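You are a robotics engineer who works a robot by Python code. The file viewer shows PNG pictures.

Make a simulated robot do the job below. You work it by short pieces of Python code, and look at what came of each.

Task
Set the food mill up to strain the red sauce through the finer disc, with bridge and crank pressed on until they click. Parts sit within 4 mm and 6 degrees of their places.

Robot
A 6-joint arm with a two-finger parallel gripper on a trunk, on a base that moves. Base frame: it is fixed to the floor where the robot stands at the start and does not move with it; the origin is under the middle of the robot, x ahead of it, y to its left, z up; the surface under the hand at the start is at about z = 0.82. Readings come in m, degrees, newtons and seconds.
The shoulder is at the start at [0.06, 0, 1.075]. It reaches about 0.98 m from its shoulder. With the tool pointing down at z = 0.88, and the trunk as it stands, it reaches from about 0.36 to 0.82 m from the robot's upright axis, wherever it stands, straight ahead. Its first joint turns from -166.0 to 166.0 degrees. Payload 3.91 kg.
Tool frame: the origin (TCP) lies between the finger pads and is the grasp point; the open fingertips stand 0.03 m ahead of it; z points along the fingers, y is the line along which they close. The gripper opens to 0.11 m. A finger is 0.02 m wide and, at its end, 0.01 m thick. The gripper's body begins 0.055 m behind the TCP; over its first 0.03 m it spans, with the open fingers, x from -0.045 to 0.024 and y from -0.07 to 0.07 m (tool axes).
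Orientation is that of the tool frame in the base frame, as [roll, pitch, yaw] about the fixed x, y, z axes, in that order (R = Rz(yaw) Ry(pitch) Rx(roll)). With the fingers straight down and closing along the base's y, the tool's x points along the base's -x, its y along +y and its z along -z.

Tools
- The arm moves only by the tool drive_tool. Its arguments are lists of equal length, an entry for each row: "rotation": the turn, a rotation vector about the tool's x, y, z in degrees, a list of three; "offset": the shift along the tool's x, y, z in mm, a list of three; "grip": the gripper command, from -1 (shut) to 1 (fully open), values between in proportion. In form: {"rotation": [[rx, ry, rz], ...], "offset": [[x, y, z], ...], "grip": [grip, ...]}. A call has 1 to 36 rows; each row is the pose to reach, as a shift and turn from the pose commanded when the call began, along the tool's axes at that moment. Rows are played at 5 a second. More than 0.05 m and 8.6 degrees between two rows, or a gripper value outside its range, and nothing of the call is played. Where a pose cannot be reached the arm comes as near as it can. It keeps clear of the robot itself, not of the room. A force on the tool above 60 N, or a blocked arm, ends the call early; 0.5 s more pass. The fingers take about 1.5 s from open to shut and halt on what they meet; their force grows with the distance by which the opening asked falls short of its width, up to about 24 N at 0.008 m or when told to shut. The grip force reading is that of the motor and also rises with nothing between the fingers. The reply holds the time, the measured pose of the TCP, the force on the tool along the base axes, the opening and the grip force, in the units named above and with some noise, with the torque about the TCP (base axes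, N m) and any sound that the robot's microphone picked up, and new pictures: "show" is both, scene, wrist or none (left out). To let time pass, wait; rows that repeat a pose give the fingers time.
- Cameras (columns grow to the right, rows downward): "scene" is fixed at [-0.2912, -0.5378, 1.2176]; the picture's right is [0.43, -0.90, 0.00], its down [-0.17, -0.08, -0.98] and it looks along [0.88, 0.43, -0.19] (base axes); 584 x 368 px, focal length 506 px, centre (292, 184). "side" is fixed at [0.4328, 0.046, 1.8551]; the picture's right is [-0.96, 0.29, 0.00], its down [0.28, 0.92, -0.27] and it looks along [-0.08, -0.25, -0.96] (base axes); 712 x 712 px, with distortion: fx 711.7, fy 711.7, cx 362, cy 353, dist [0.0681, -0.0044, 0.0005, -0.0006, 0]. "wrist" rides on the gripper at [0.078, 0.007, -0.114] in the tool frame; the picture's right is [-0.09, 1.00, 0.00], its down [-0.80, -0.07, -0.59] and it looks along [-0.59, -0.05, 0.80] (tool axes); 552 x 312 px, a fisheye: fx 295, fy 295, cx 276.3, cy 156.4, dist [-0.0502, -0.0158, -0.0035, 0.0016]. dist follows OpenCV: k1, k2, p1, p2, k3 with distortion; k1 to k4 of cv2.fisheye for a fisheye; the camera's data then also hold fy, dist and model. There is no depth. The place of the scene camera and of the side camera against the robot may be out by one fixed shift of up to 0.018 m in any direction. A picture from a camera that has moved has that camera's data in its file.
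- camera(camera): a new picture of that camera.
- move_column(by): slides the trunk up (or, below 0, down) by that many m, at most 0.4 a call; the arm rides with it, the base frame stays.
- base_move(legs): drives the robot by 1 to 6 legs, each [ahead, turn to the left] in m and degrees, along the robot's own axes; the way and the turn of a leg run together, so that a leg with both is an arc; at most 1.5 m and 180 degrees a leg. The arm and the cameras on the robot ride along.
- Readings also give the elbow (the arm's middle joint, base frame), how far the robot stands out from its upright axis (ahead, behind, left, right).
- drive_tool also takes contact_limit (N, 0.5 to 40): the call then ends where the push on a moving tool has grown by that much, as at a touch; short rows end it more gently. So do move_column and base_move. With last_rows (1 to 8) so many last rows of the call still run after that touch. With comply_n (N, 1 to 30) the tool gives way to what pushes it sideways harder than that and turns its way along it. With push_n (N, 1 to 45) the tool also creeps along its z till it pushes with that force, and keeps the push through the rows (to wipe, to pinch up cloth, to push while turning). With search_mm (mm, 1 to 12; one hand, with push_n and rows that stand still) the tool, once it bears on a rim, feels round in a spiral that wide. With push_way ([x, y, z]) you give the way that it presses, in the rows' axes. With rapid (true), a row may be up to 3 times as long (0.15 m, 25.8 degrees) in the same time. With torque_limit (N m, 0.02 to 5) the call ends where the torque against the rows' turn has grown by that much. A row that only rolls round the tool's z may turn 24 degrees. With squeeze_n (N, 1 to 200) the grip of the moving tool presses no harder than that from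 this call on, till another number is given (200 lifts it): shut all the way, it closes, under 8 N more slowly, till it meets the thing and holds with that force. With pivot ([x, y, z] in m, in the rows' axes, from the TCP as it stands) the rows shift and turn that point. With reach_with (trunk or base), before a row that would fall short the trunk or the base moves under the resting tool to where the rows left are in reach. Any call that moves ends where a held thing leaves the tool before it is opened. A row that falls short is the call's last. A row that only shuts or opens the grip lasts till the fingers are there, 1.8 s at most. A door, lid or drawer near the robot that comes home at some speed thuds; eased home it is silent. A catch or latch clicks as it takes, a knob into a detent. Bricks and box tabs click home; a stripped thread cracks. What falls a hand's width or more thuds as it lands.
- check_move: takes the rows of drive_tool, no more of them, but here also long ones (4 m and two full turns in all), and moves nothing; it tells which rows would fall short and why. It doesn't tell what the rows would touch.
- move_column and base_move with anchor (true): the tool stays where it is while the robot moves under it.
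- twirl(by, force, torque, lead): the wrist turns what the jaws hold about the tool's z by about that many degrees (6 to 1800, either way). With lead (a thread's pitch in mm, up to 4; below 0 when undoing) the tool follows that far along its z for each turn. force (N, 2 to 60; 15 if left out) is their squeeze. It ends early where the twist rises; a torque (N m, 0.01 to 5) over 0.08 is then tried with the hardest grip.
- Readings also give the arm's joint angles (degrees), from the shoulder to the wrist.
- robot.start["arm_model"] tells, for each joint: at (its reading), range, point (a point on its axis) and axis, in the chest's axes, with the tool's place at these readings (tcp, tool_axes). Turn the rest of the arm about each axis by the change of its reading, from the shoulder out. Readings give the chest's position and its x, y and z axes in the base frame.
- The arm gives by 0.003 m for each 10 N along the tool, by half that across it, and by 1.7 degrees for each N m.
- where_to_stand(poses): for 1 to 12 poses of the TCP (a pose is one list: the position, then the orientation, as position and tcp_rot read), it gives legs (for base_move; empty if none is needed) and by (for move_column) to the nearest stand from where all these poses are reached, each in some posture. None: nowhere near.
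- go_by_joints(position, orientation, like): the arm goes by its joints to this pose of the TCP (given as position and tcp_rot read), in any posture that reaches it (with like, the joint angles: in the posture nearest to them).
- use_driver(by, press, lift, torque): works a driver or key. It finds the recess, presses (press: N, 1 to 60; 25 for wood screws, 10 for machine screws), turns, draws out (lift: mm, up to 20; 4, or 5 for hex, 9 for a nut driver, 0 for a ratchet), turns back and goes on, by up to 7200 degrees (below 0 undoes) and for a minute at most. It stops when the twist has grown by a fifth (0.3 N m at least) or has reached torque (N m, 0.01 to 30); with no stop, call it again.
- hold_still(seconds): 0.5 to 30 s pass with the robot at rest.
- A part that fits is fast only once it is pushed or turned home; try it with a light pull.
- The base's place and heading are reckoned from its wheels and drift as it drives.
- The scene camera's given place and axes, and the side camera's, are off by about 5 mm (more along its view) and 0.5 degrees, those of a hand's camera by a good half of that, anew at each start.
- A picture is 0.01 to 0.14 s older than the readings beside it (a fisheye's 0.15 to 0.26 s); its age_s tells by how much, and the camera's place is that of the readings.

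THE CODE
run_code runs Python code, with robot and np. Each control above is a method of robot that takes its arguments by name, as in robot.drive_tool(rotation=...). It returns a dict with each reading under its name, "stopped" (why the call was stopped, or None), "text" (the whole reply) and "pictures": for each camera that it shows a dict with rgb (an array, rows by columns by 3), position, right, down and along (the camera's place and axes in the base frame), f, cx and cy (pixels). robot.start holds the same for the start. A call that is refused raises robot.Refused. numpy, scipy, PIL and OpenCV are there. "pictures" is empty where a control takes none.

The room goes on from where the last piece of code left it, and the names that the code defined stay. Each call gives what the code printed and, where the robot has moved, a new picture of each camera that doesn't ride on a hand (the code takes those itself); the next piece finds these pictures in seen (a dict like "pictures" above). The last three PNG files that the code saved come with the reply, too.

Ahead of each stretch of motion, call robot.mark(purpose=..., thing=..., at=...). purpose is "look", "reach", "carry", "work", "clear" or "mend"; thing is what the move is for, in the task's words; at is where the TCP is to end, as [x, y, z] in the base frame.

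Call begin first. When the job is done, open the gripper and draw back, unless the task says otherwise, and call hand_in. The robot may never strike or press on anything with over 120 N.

Request:
begin()

```text
The code runs in /workdir/runs/start0.
clock: 0.0
position: [0.3942, -0.1686, 1.216]
tcp_rot: [180.0, 0.0, -179.9]
force: [0.0, 0.4, -0.6]
wrist_torque: [0.02, 0.04, 0.03]
finger_gap: 0.1101
grasp_force: 0.0
joint angles: [26.9, -4.4, 0.0, 108.8, 0.0, 75.6, -26.8]
elbow: [0.0657, -0.0059, 1.4777]
trunk travel left (down, up): [-0.5, 0.11]
robot x, y, heading: [0.0014, -0.001, 0.3]
stands out: [0.447, 0.26, 0.263, 0.263]
chest position: [0.0003, -0.0003, 1.0744]
chest axes: [[1.0, 0.0, 0.0], [0.0, 1.0, 0.0], [0.0, 0.0, 1.0]]
at 0 s; pictures: scene, side
```

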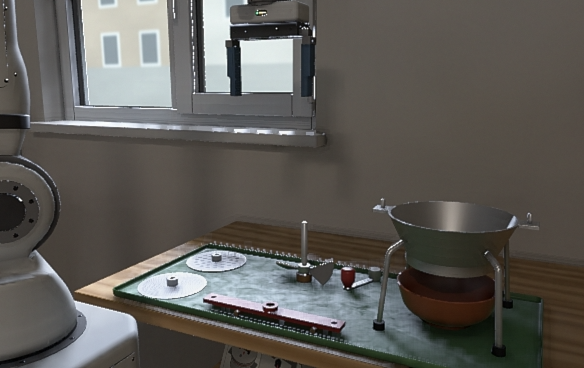

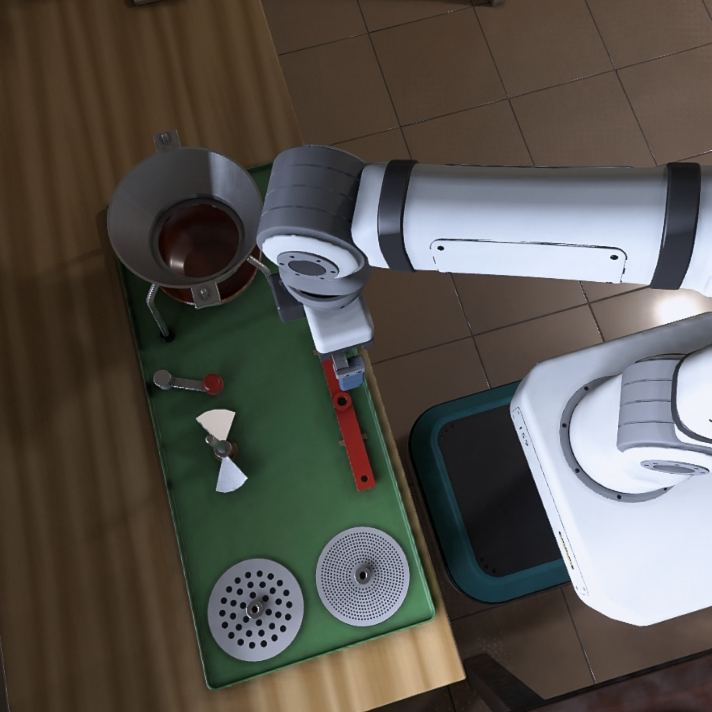

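```python
import json
from PIL import Image
s=robot.start
for k,v in s.items():
    if k!='pictures': print(k, v)
for k,p in s['pictures'].items():
    print(k,{a:(b if a!='rgb' else b.shape) for a,b in p.items()})
w=robot.camera(camera='wrist')
print(w.keys())
p=w['pictures']['wrist']
print({a:(b if a!='rgb' else b.shape) for a,b in p.items()})
Image.fromarray(p['rgb']).resize((1104,624),Image.LANCZOS).save('w.png')
Image.fromarray(s['pictures']['scene']['rgb']).crop((100,170,560,368)).resize((1610,693),Image.LANCZOS).save('a.png')
Image.fromarray(s['pictures']['side']['rgb']).crop((80,110,460,700)).resize((950,1475),Image.LANCZOS).save('b.png')
```

```text
stopped None
text clock: 0.0
position: [0.3942, -0.1686, 1.216]
tcp_rot: [180.0, 0.0, -179.9]
force: [0.0, 0.4, -0.6]
wrist_torque: [0.02, 0.04, 0.03]
finger_gap: 0.1101
grasp_force: 0.0
joint angles: [26.9, -4.4, 0.0, 108.8, 0.0, 75.6, -26.8]
elbow: [0.0657, -0.0059, 1.4777]
trunk travel left (down, up): [-0.5, 0.11]
robot x, y, heading: [0.0014, -0.001, 0.3]
stands out: [0.447, 0.26, 0.263, 0.263]
chest position: [0.0003, -0.0003, 1.0744]
chest axes: [[1.0, 0.0, 0.0], [0.0, 1.0, 0.0], [0.0, 0.0, 1.0]]
clock 0.0
position [0.3942, -0.1686, 1.216]
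tcp_rot [180.0, 0.0, -179.9]
force [0.0, 0.4, -0.6]
wrist_torque [0.02, 0.04, 0.03]
finger_gap 0.1101
grasp_force 0.0
joint angles [26.9, -4.4, 0.0, 108.8, 0.0, 75.6, -26.8]
elbow [0.0657, -0.0059, 1.4777]
trunk travel left (down, up) [-0.5, 0.11]
robot x, y, heading [0.0014, -0.001, 0.3]
stands out [0.447, 0.26, 0.263, 0.263]
chest position [0.0003, -0.0003, 1.0744]
chest axes [[1.0, 0.0, 0.0], [0.0, 1.0, 0.0], [0.0, 0.0, 1.0]]
arm_model {'at': [26.85, -4.37, 0.0, 108.8, 0.0, 75.56, -26.85], 'range': [[-164.0, 164.0], [-84.0, 118.0], [0.0, 0.0], [2.0, 147.0], [-164.0, 164.0], [-115.0, 115.0], [-172.0, 172.0]], 'point': [[0.06, 0.0, -0.1598], [0.06, 0.0, 0.0002], [0.0518, 0.0041, 0.1198], [0.0664, -0.0033, 0.4019], [0.1771, -0.0593, 0.409], [0.3945, -0.1694, 0.3463], [0.3945, -0.1694, 0.2763]], 'axis': [[0.0, 0.0, -1.0], [0.4517, 0.8922, 0.0], [0.0, 0.0, 0.0], [0.4517, 0.8922, 0.0], [0.864, -0.4374, -0.2492], [0.4517, 0.8922, 0.0], [0.0001, 0.0, -1.0]], 'slides': [False, False, False, False, False, False, False], 'tcp': [0.3945, -0.1694, 0.1413], 'tool_axes': [[-1.0, 0.0, -0.0001], [0.0, 1.0, 0.0], [0.0001, 0.0, -1.0]]}
scene {'position': array([-0.2912, -0.5378,  1.2176]), 'right': array([ 0.4342, -0.9008,  0.    ]), 'down': array([-0.1713, -0.0825, -0.9818]), 'along': array([ 0.8844,  0.4263, -0.1901]), 'f': 505.5, 'cx': 292.0, 'cy': 184.0, 'age_s': 0.082, 'rgb': (368, 584, 3)}
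wrist {'position': array([ 0.3159, -0.1635,  1.3304]), 'right': array([ 8.750e-02,  9.961e-01, -5.000e-04]), 'down': array([ 0.8014, -0.0701,  0.594 ]), 'along': array([ 0.5917, -0.0524, -0.8045]), 'f': 295.0, 'cx': 276.3, 'cy': 156.4, 'fy': 295.0, 'dist': array([-0.0502, -0.0158, -0.0035,  0.0016]), 'model': 'fisheye', 'age_s': 0.194, 'rgb': (312, 552, 3)}
side {'position': array([0.4328, 0.046 , 1.8551]), 'right': array([-0.957 ,  0.2901,  0.    ]), 'down': array([ 0.2796,  0.9226, -0.2659]), 'along': array([-0.0771, -0.2545, -0.964 ]), 'f': 711.7, 'cx': 362.0, 'cy': 353.0, 'fy': 711.7, 'dist': array([ 0.0681, -0.0044,  0.0005, -0.0006,  0.    ]), 'model': 'radial', 'age_s': 0.08, 'rgb': (712, 712, 3)}
dict_keys(['stopped', 'text', 'taken', 'pictures'])
{'position': array([ 0.3159, -0.1635,  1.3304]), 'right': array([ 8.750e-02,  9.961e-01, -5.000e-04]), 'down': array([ 0.8014, -0.0701,  0.594 ]), 'along': array([ 0.5917, -0.0524, -0.8045]), 'f': 295.0, 'cx': 276.3, 'cy': 156.4, 'fy': 295.0, 'dist': array([-0.0502, -0.0158, -0.0035,  0.0016]), 'model': 'fisheye', 'age_s': 0.194, 'rgb': (312, 552, 3)}
at 0 s; pictures: w.png, a.png, b.png
```

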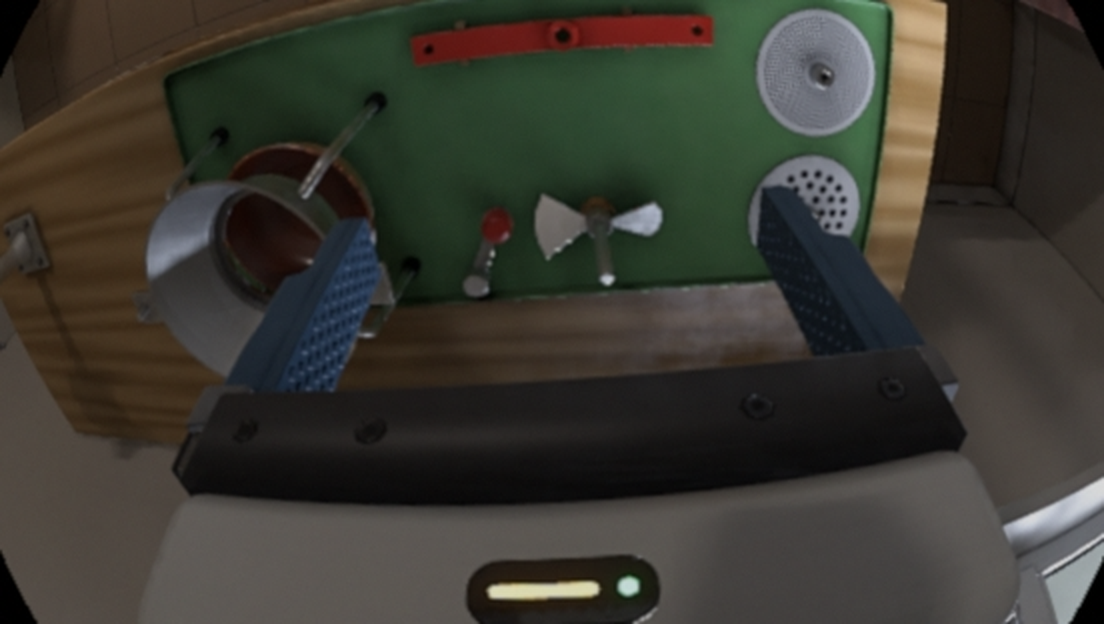

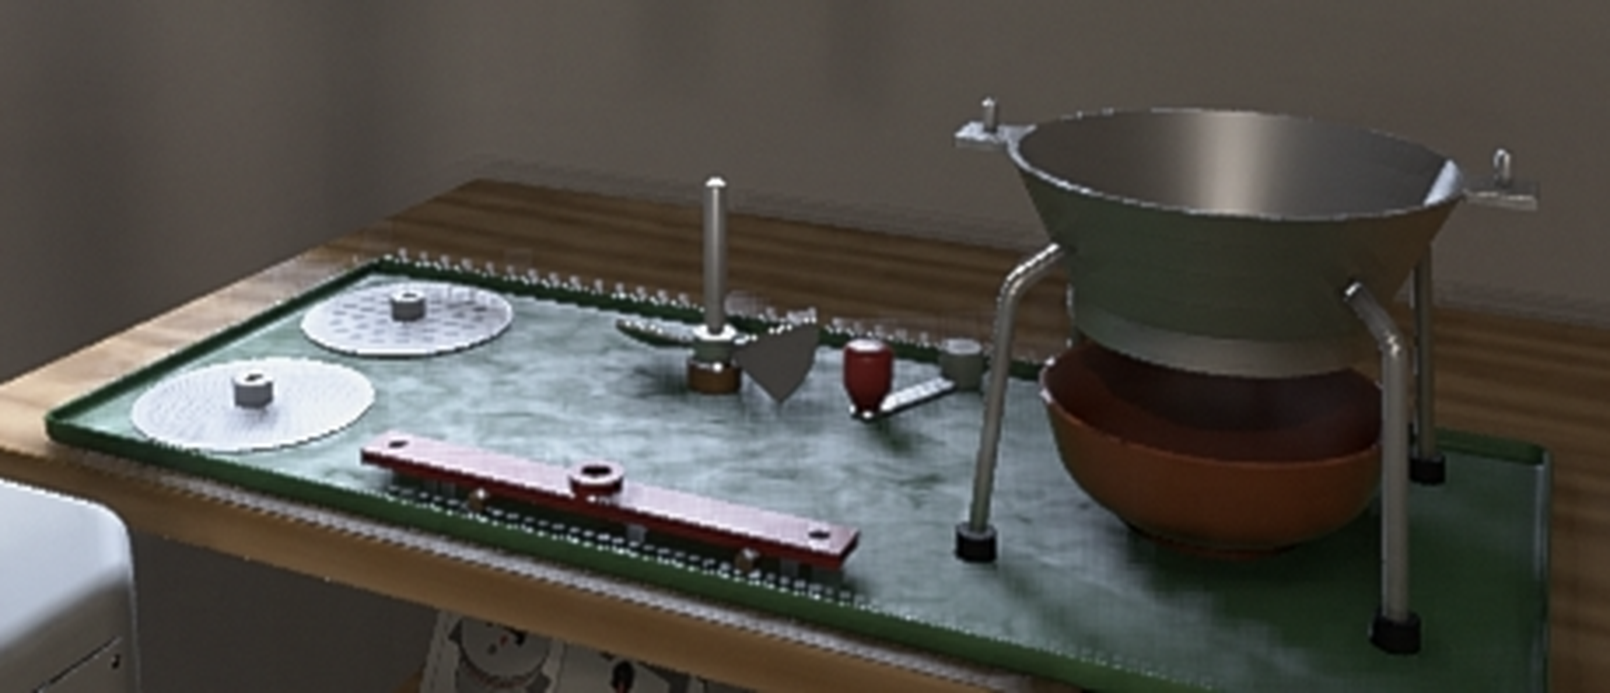

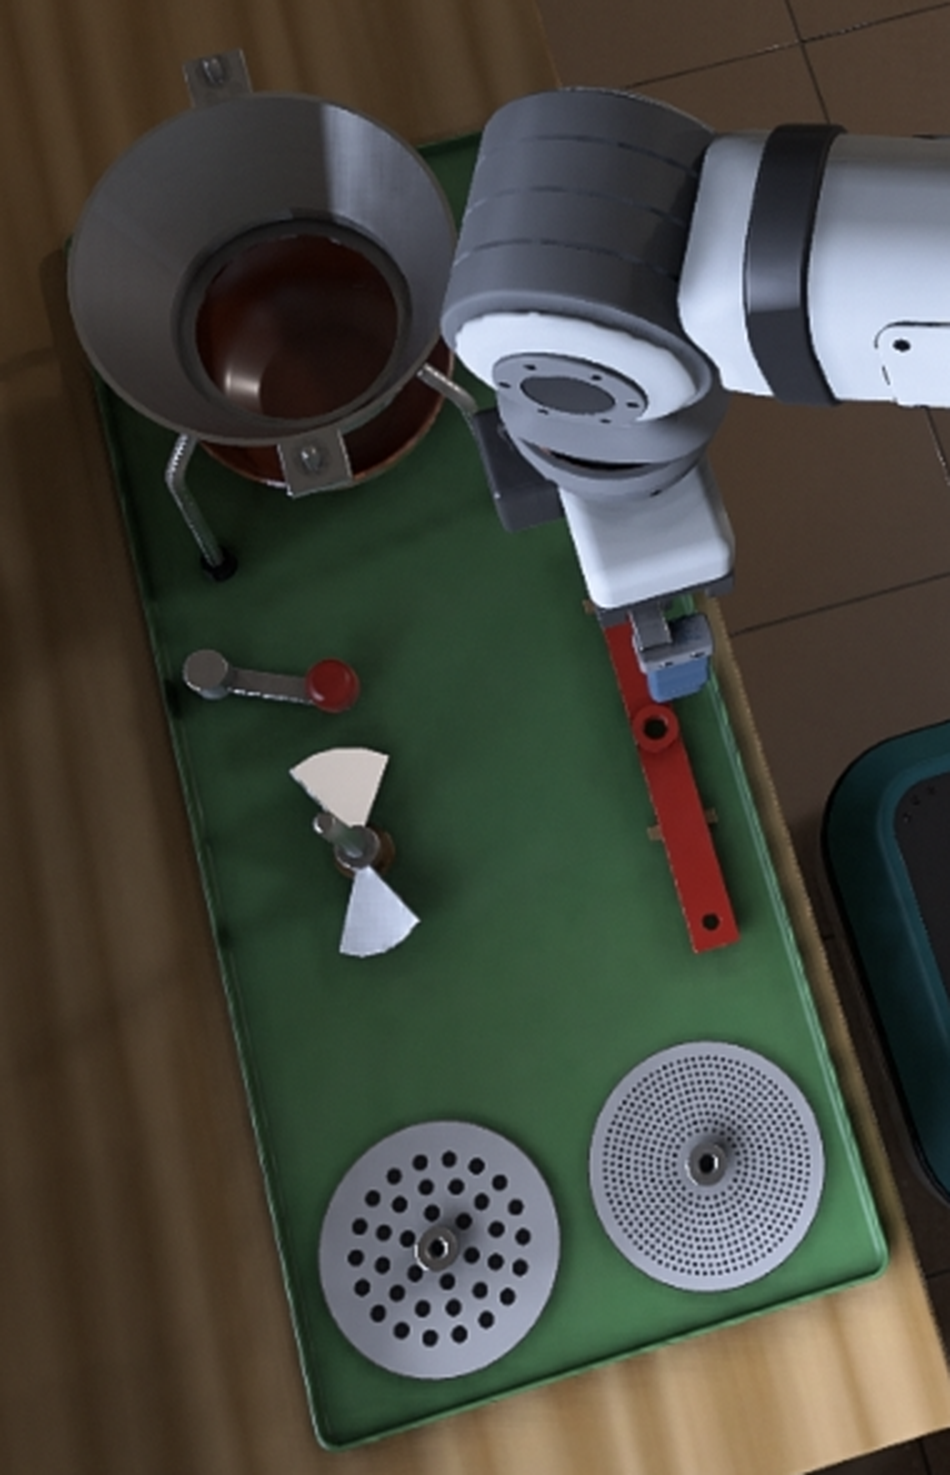

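```python
import cv2
from PIL import ImageDraw
from scipy.spatial.transform import Rotation as Rot
from scipy.optimize import least_squares
def snap(cam,n=6):
    ps=[robot.camera(camera=cam)['pictures'][cam] for _ in range(n)]
    p=dict(ps[-1]); p['rgb']=np.mean([q['rgb'].astype(float) for q in ps],0)
    for k in ['position','right','down','along']:
        p[k]=np.mean([q[k] for q in ps],0)
    return p
def Rc(p):
    M=np.array([p['right'],p['down'],p['along']],float)
    U,S,Vt=np.linalg.svd(M); return U@Vt
def proj(p,X):
    X=np.atleast_2d(np.array(X,float)); c=(X-p['position'])@Rc(p).T
    x=c[:,0]/c[:,2]; y=c[:,1]/c[:,2]
    m=p.get('model'); fy=p.get('fy',p['f'])
    if m=='fisheye':
        r=np.hypot(c[:,0],c[:,1]); th=np.arctan2(r,c[:,2]); k=p['dist']
        td=th*(1+k[0]*th**2+k[1]*th**4+k[2]*th**6+k[3]*th**8)
        x=c[:,0]/np.maximum(r,1e-12)*td; y=c[:,1]/np.maximum(r,1e-12)*td
    elif m=='radial':
        k1,k2,p1,p2,k3=p['dist']; r2=x*x+y*y; f=1+k1*r2+k2*r2**2+k3*r2**3
        x,y=x*f+2*p1*x*y+p2*(r2+2*x*x), y*f+p1*(r2+2*y*y)+2*p2*x*y
    return np.c_[p['f']*x+p['cx'],fy*y+p['cy']]
def ray(p,uv):
    uv=np.atleast_2d(np.array(uv,float)); fy=p.get('fy',p['f'])
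    K=np.array([[p['f'],0,p['cx']],[0,fy,p['cy']],[0,0,1.]]); m=p.get('model')
    if m=='fisheye': n=cv2.fisheye.undistortPoints(uv[:,None],K,np.array(p['dist'],float))[:,0]
    elif m=='radial': n=cv2.undistortPoints(uv[:,None],K,np.array(p['dist'],float))[:,0]
    else: n=(uv-[p['cx'],p['cy']])/[p['f'],fy]
    d=np.c_[n,np.ones(len(n))]@Rc(p); return d/np.linalg.norm(d,axis=1)[:,None]
def onz(p,uv,z):
    d=ray(p,uv); return p['position']+d*((z-p['position'][2])/d[:,2])[:,None]
def tri(obs):
    A=np.zeros((3,3));b=np.zeros(3)
    for p,uv in obs:
        d=ray(p,uv)[0]; M=np.eye(3)-np.outer(d,d); A+=M; b+=M@p['position']
    X=np.linalg.solve(A,b)
    return X,[np.round(proj(p,X)[0]-uv,1) for p,uv in obs]
def crop(p,box,sc,name,gamma=1.0,pts=None,grid=10,lines=None):
    x0,y0,x1,y1=box
    im=np.clip(255*(np.clip(p['rgb'],0,255)/255.)**gamma,0,255).astype(np.uint8)
    I=Image.fromarray(im).crop(box).resize((int((x1-x0)*sc),int((y1-y0)*sc)),Image.BICUBIC)
    d=ImageDraw.Draw(I)
    f=lambda u,v:((u-x0+.5)*sc,(v-y0+.5)*sc)
    if grid:
        for u in range((x0//grid+1)*grid,x1,grid):
            a=f(u,0)[0]; d.line([(a,0),(a,8)],fill='yellow'); d.text((a-8,9),str(u),fill='yellow')
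        for v in range((y0//grid+1)*grid,y1,grid):
            a=f(0,v)[1]; d.line([(0,a),(8,a)],fill='yellow'); d.text((10,a-5),str(v),fill='yellow')
    if pts is not None:
        for u,v in np.atleast_2d(pts):
            a,b=f(u,v); d.ellipse([a-1.5,b-1.5,a+1.5,b+1.5],fill='cyan')
    if lines is not None:
        for L in lines: d.line([f(u,v) for u,v in L],fill='cyan')
    if name: I.save(name)
    return I
S0={c:snap(c,10) for c in ['scene','side','wrist']}
crop(S0['scene'],(270,205,400,305),10,'a.png',0.7)
crop(S0['scene'],(360,185,550,368),7,'b.png',0.7)
crop(S0['scene'],(125,240,355,345),7,'c.png',0.9)
```

```text
at 0 s; pictures: a.png, b.png, c.png
```

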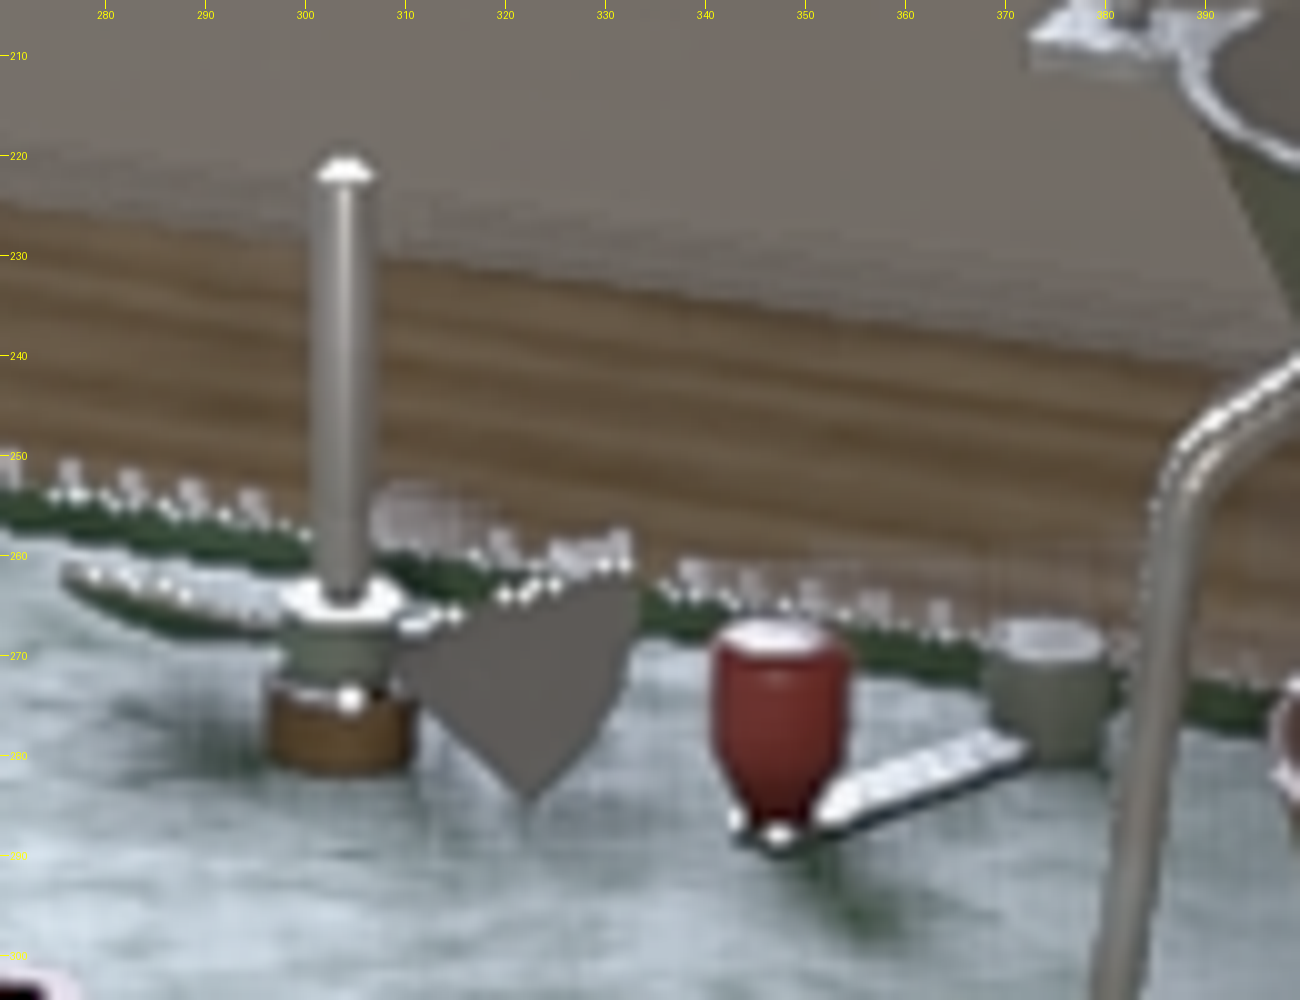

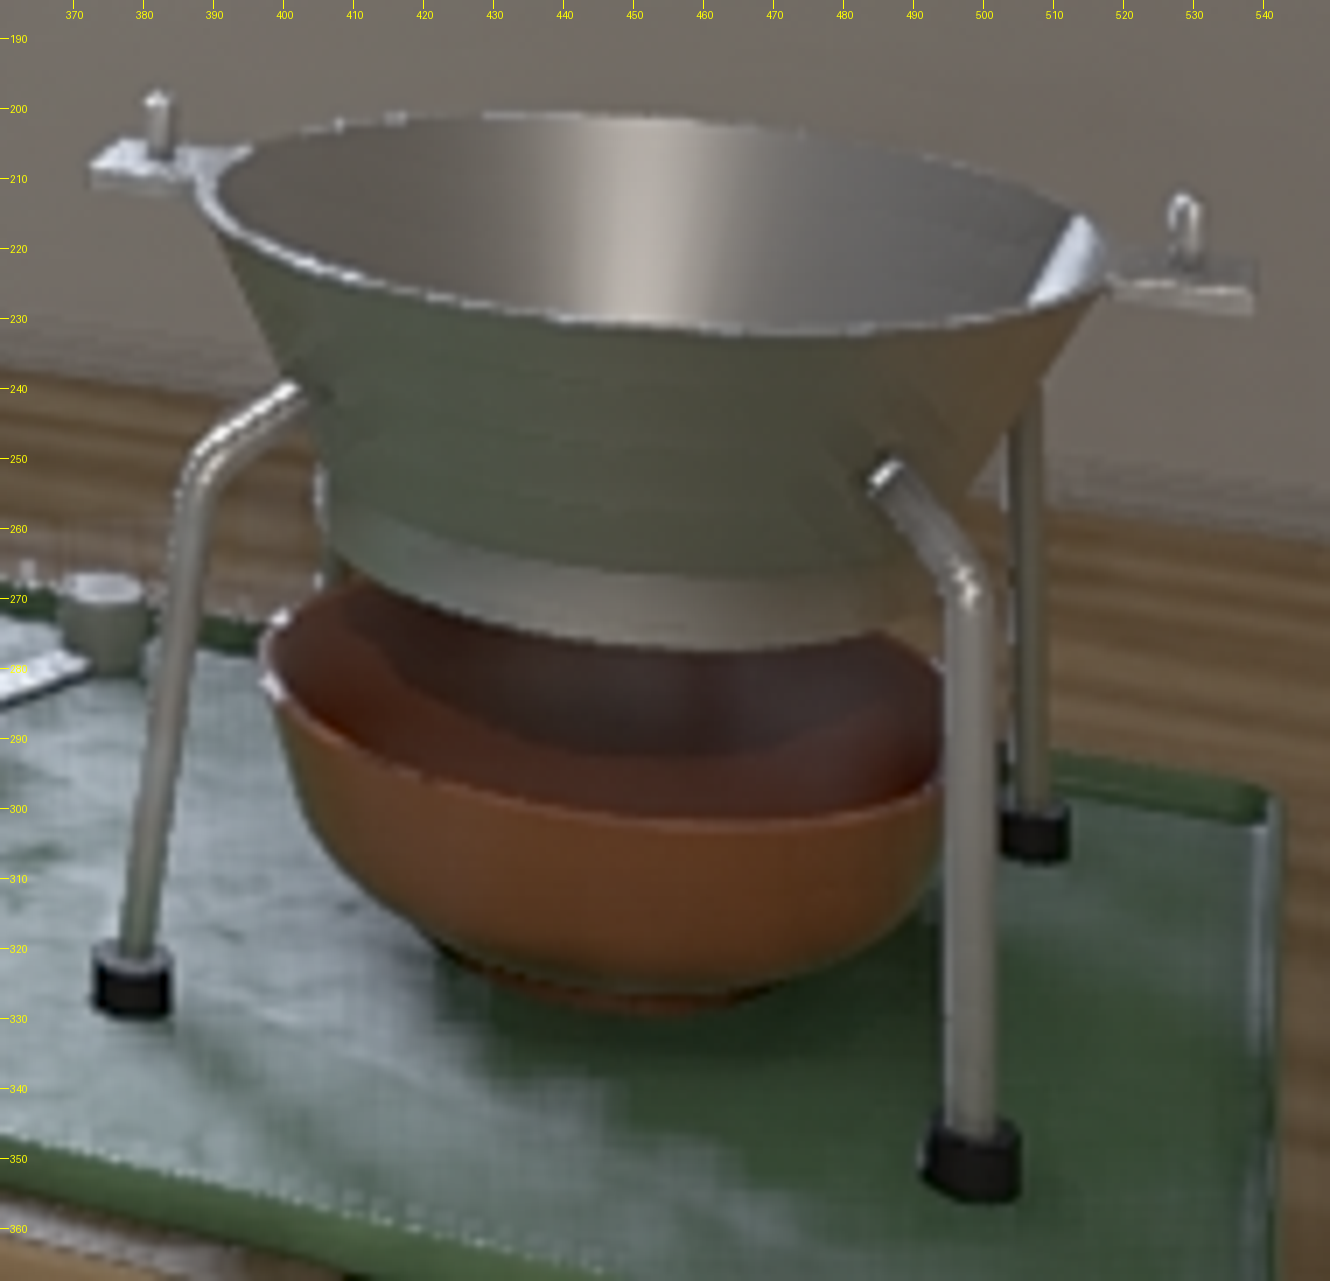

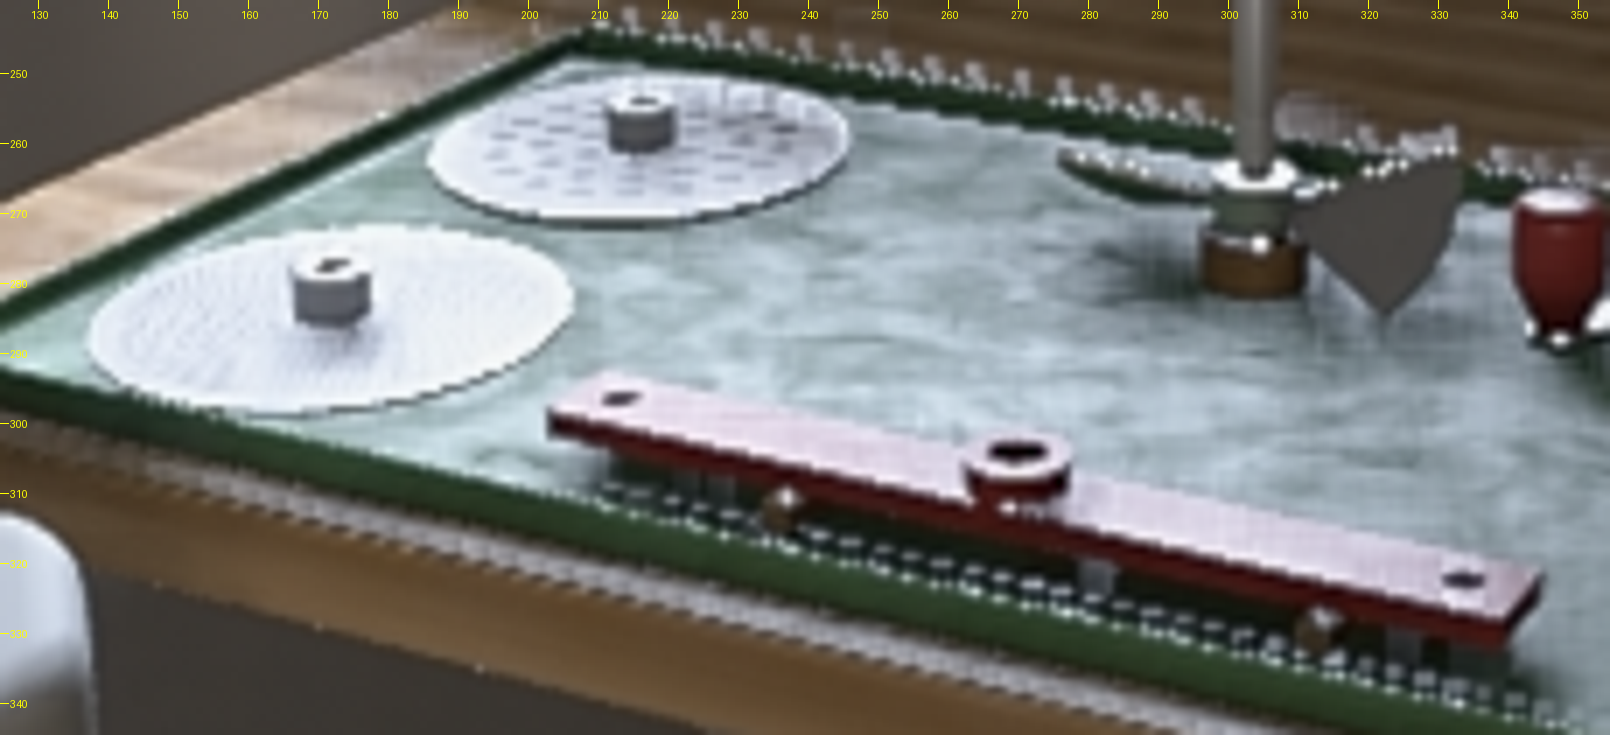

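```python
crop(S0['side'],(100,120,290,350),6,'a.png',0.7)
crop(S0['side'],(140,345,390,505),6,'b.png',0.7)
crop(S0['side'],(195,515,445,695),6,'c.png',0.9)
```

```text
at 0 s; pictures: a.png, b.png, c.png
```

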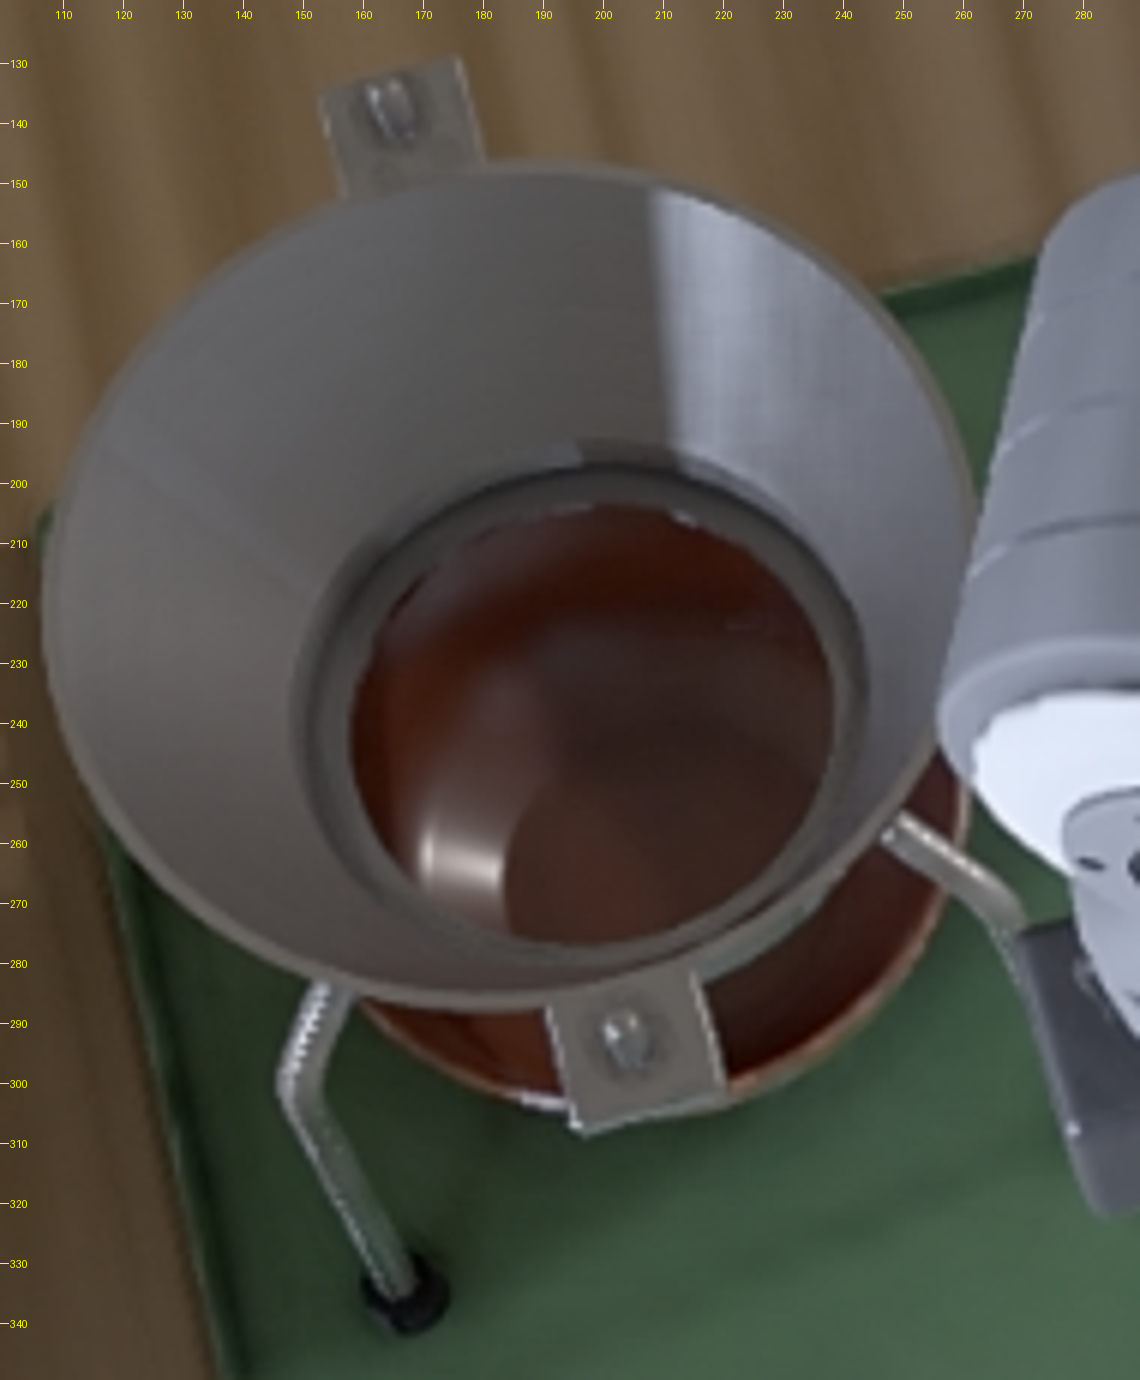

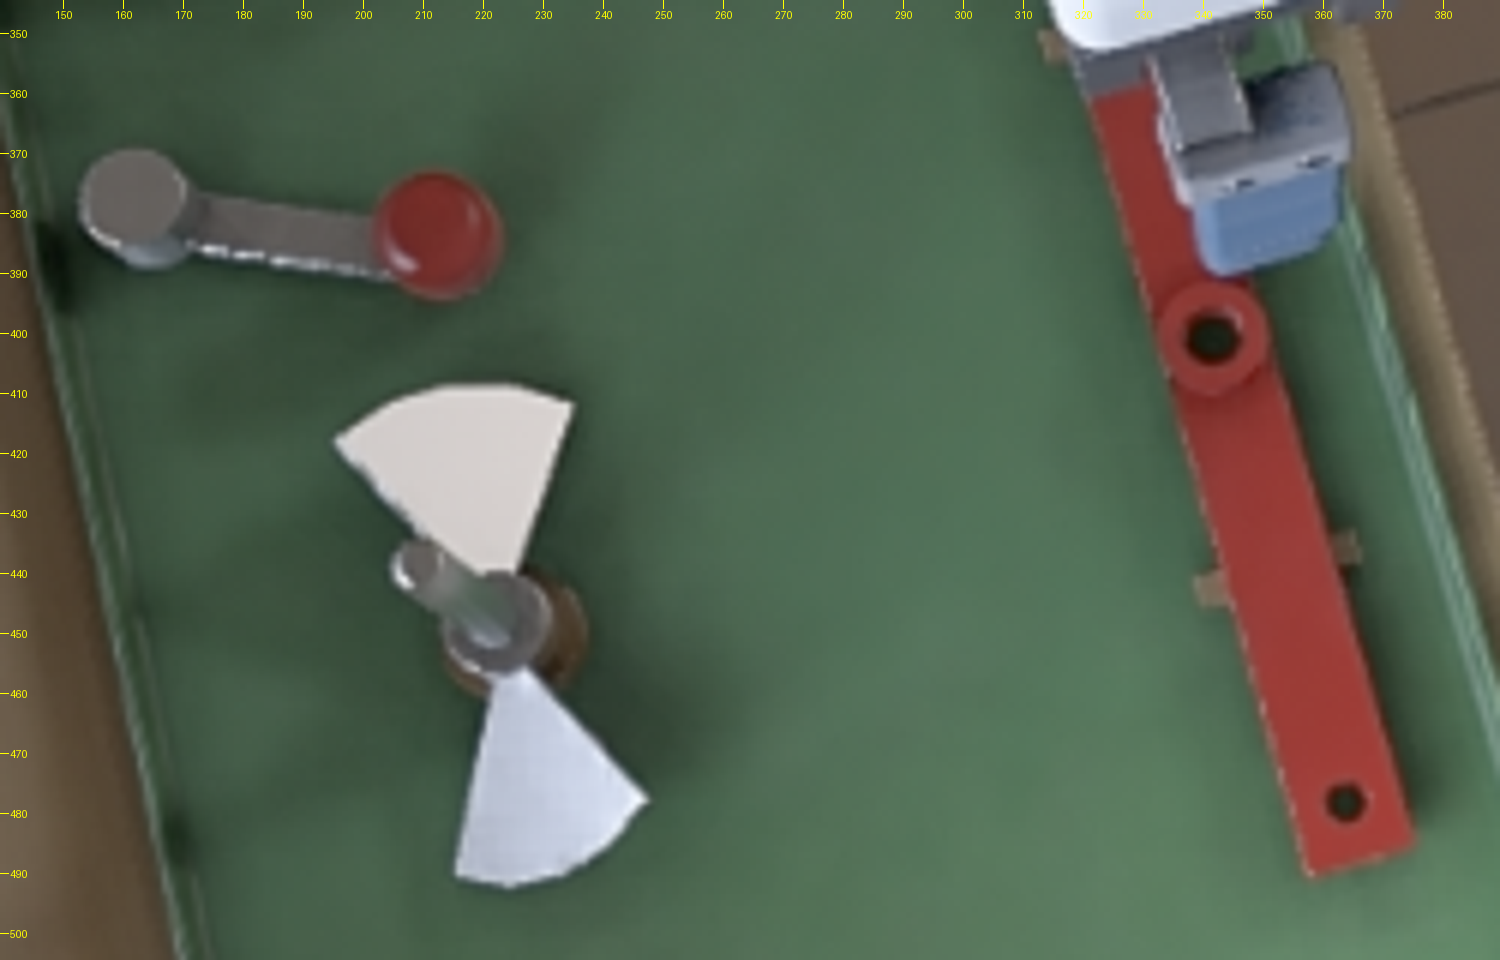

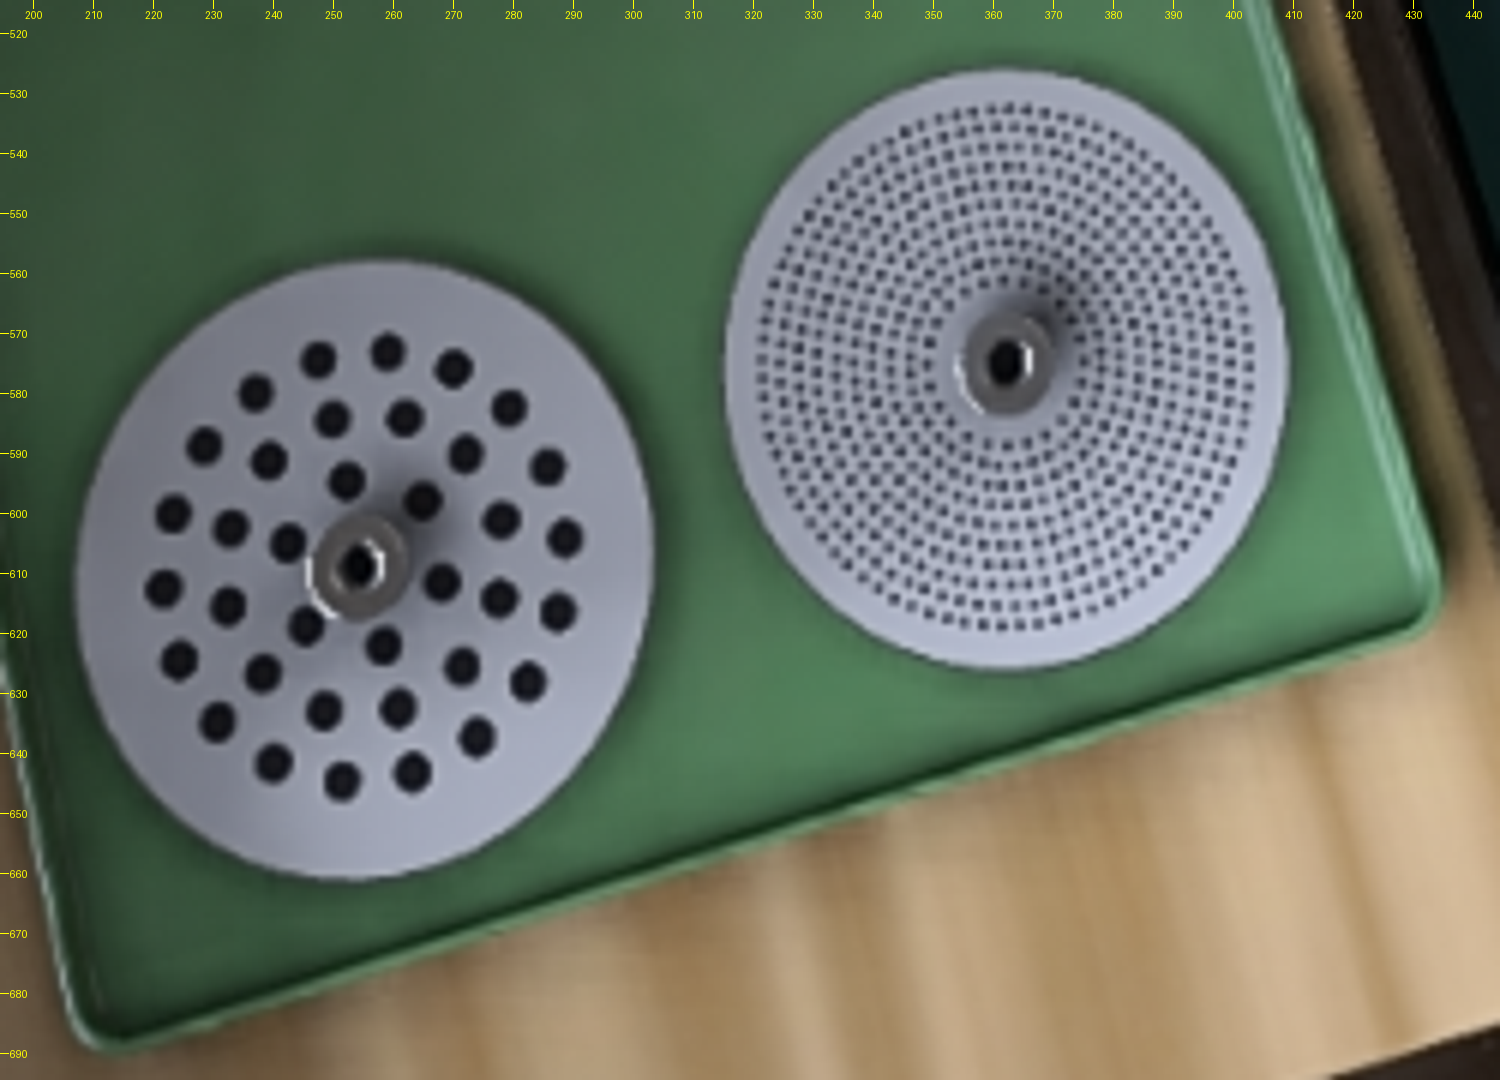

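```python
crop(S0['wrist'],(190,0,450,160),6,'a.png',0.7)
crop(S0['wrist'],(55,35,225,200),7,'b.png',0.7)
sc,sd,wr=S0['scene'],S0['side'],S0['wrist']
P={'fine':((171.8,277.4),(362,574.7)),'coarse':((216.2,254.1),(254.3,608.7)),
'shaft':((304,220.8),(209.2,438.6)),'knob':((347,267.8),(212,382.6)),'chub':((374,268.2),(161.7,377.8)),
'bmid':((269.6,304),(341.4,400.7)),'bL':((213,296.4),(363.7,478.2)),
'pegL':((381.8,198.2),(203,290.6)),'pegR':((528.5,212.6),(163.6,134.5))}
for k,(a,b) in P.items():
    X,e=tri([(sc,a),(sd,b)]); print(k,X.round(4),e,proj(wr,X).round(1))
```

```text
fine [0.4422 0.075  0.8538] [array([-0.4,  0. ]), array([-0.5, -0.3])] [[416.2  44.8]]
coarse [0.5899 0.0731 0.8558] [array([-0.7,  0.1]), array([-0.9, -0.7])] [[408.1 116.4]]
shaft [ 0.5789 -0.1417  0.9586] [array([-1.2,  0.3]), array([-1.4, -1.4])] [[305.4 148.9]]
knob [ 0.5699 -0.2345  0.8796] [array([-1.7,  0.5]), array([-1.6, -1.8])] [[249.  122.9]]
chub [ 0.6388 -0.2673  0.861 ] [array([-1.5,  0.5]), array([-1.4, -1.7])] [[238.1 149.9]]
bmid [ 0.4028 -0.1595  0.8605] [array([-1.2,  0.2]), array([-1.1, -1. ])] [[283.8  23.8]]
bL [ 0.4036 -0.0463  0.8526] [array([-0.8,  0.1]), array([-0.8, -0.6])] [[352.3  21.2]]
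pegL [ 0.5317 -0.308   1.0289] [array([-1.6,  0.7]), array([-1.5, -2. ])] [[182.6 159.4]]
pegR [ 0.5288 -0.5343  1.0282] [array([-2.6,  1.4]), array([-1.5, -3.1])] [[ 66.8 166.6]]
at 0 s; pictures: a.png, b.png
```

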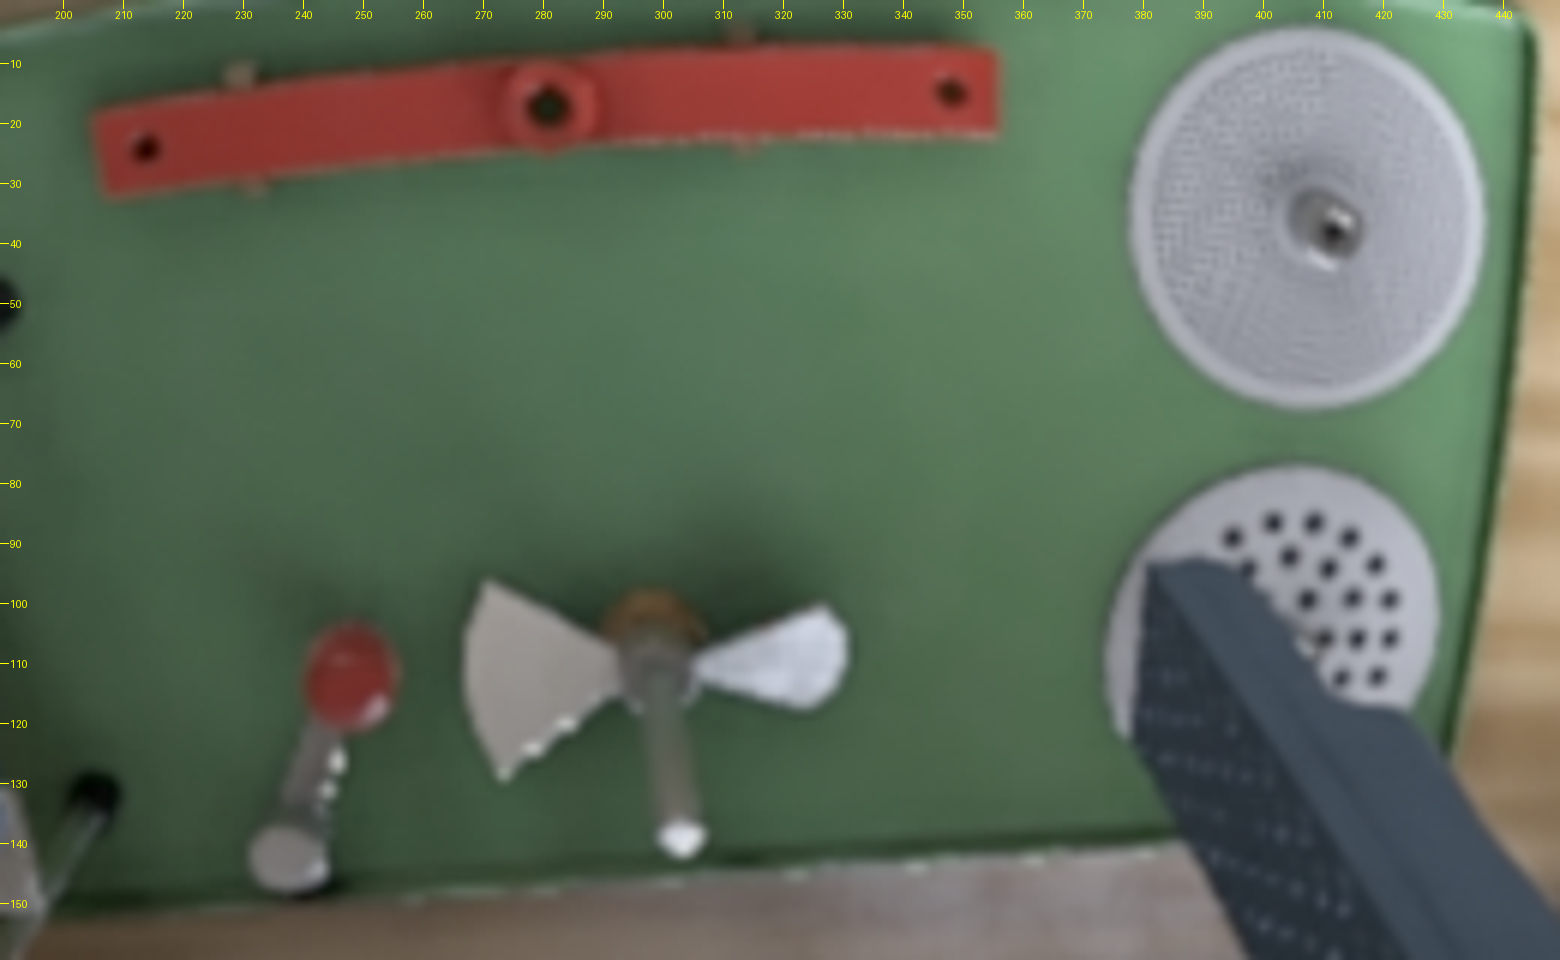

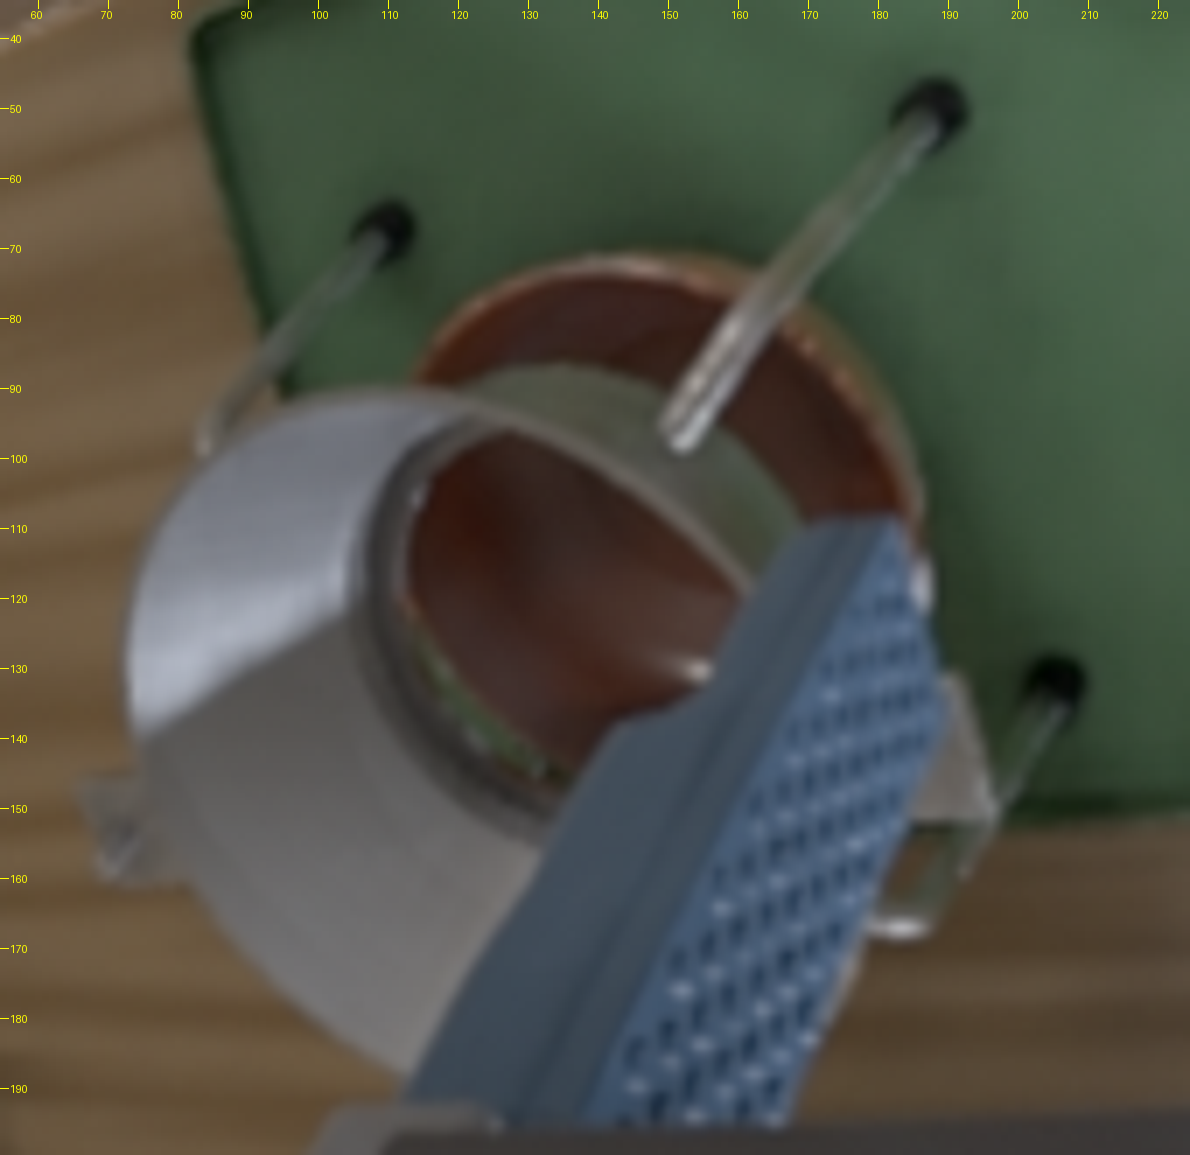

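```python
pos0=np.array(robot.start['position']); R0=Rot.from_euler('xyz',robot.start['tcp_rot'],degrees=True).as_matrix()
pts=np.array([[x,sy*y,0.03] for sy in(-1,1) for y in (0.055,0.065) for x in(-.01,.01)])
Xw=pos0+pts@R0.T
crop(sc,(215,0,335,110),10,'a.png',0.7,pts=proj(sc,Xw))
crop(sd,(300,320,390,410),10,'b.png',0.7,pts=proj(sd,Xw))
crop(wr,(80,70,490,260),4,'c.png',0.7,pts=proj(wr,Xw),grid=20)
print(proj(sc,Xw).round(1),proj(sd,Xw).round(1),proj(wr,Xw).round(1))
```

```text
[[304.7 107.7]
 [299.  108.2]
 [310.8 107.8]
 [305.3 108.3]
 [241.4 106.4]
 [234.7 106.9]
 [236.  106.3]
 [229.2 106.8]] [[311.3 274.6]
 [330.4 269.2]
 [308.6 265.7]
 [327.6 260.4]
 [342.5 376.5]
 [362.3 370.6]
 [345.5 386.1]
 [365.3 380.2]] [[189.9 138.6]
 [181.9 109.5]
 [175.1 140.1]
 [166.4 111.6]
 [373.8 124.9]
 [376.4  94.2]
 [389.3 124.1]
 [392.6  93.9]]
at 0 s; pictures: a.png, b.png, c.png
```

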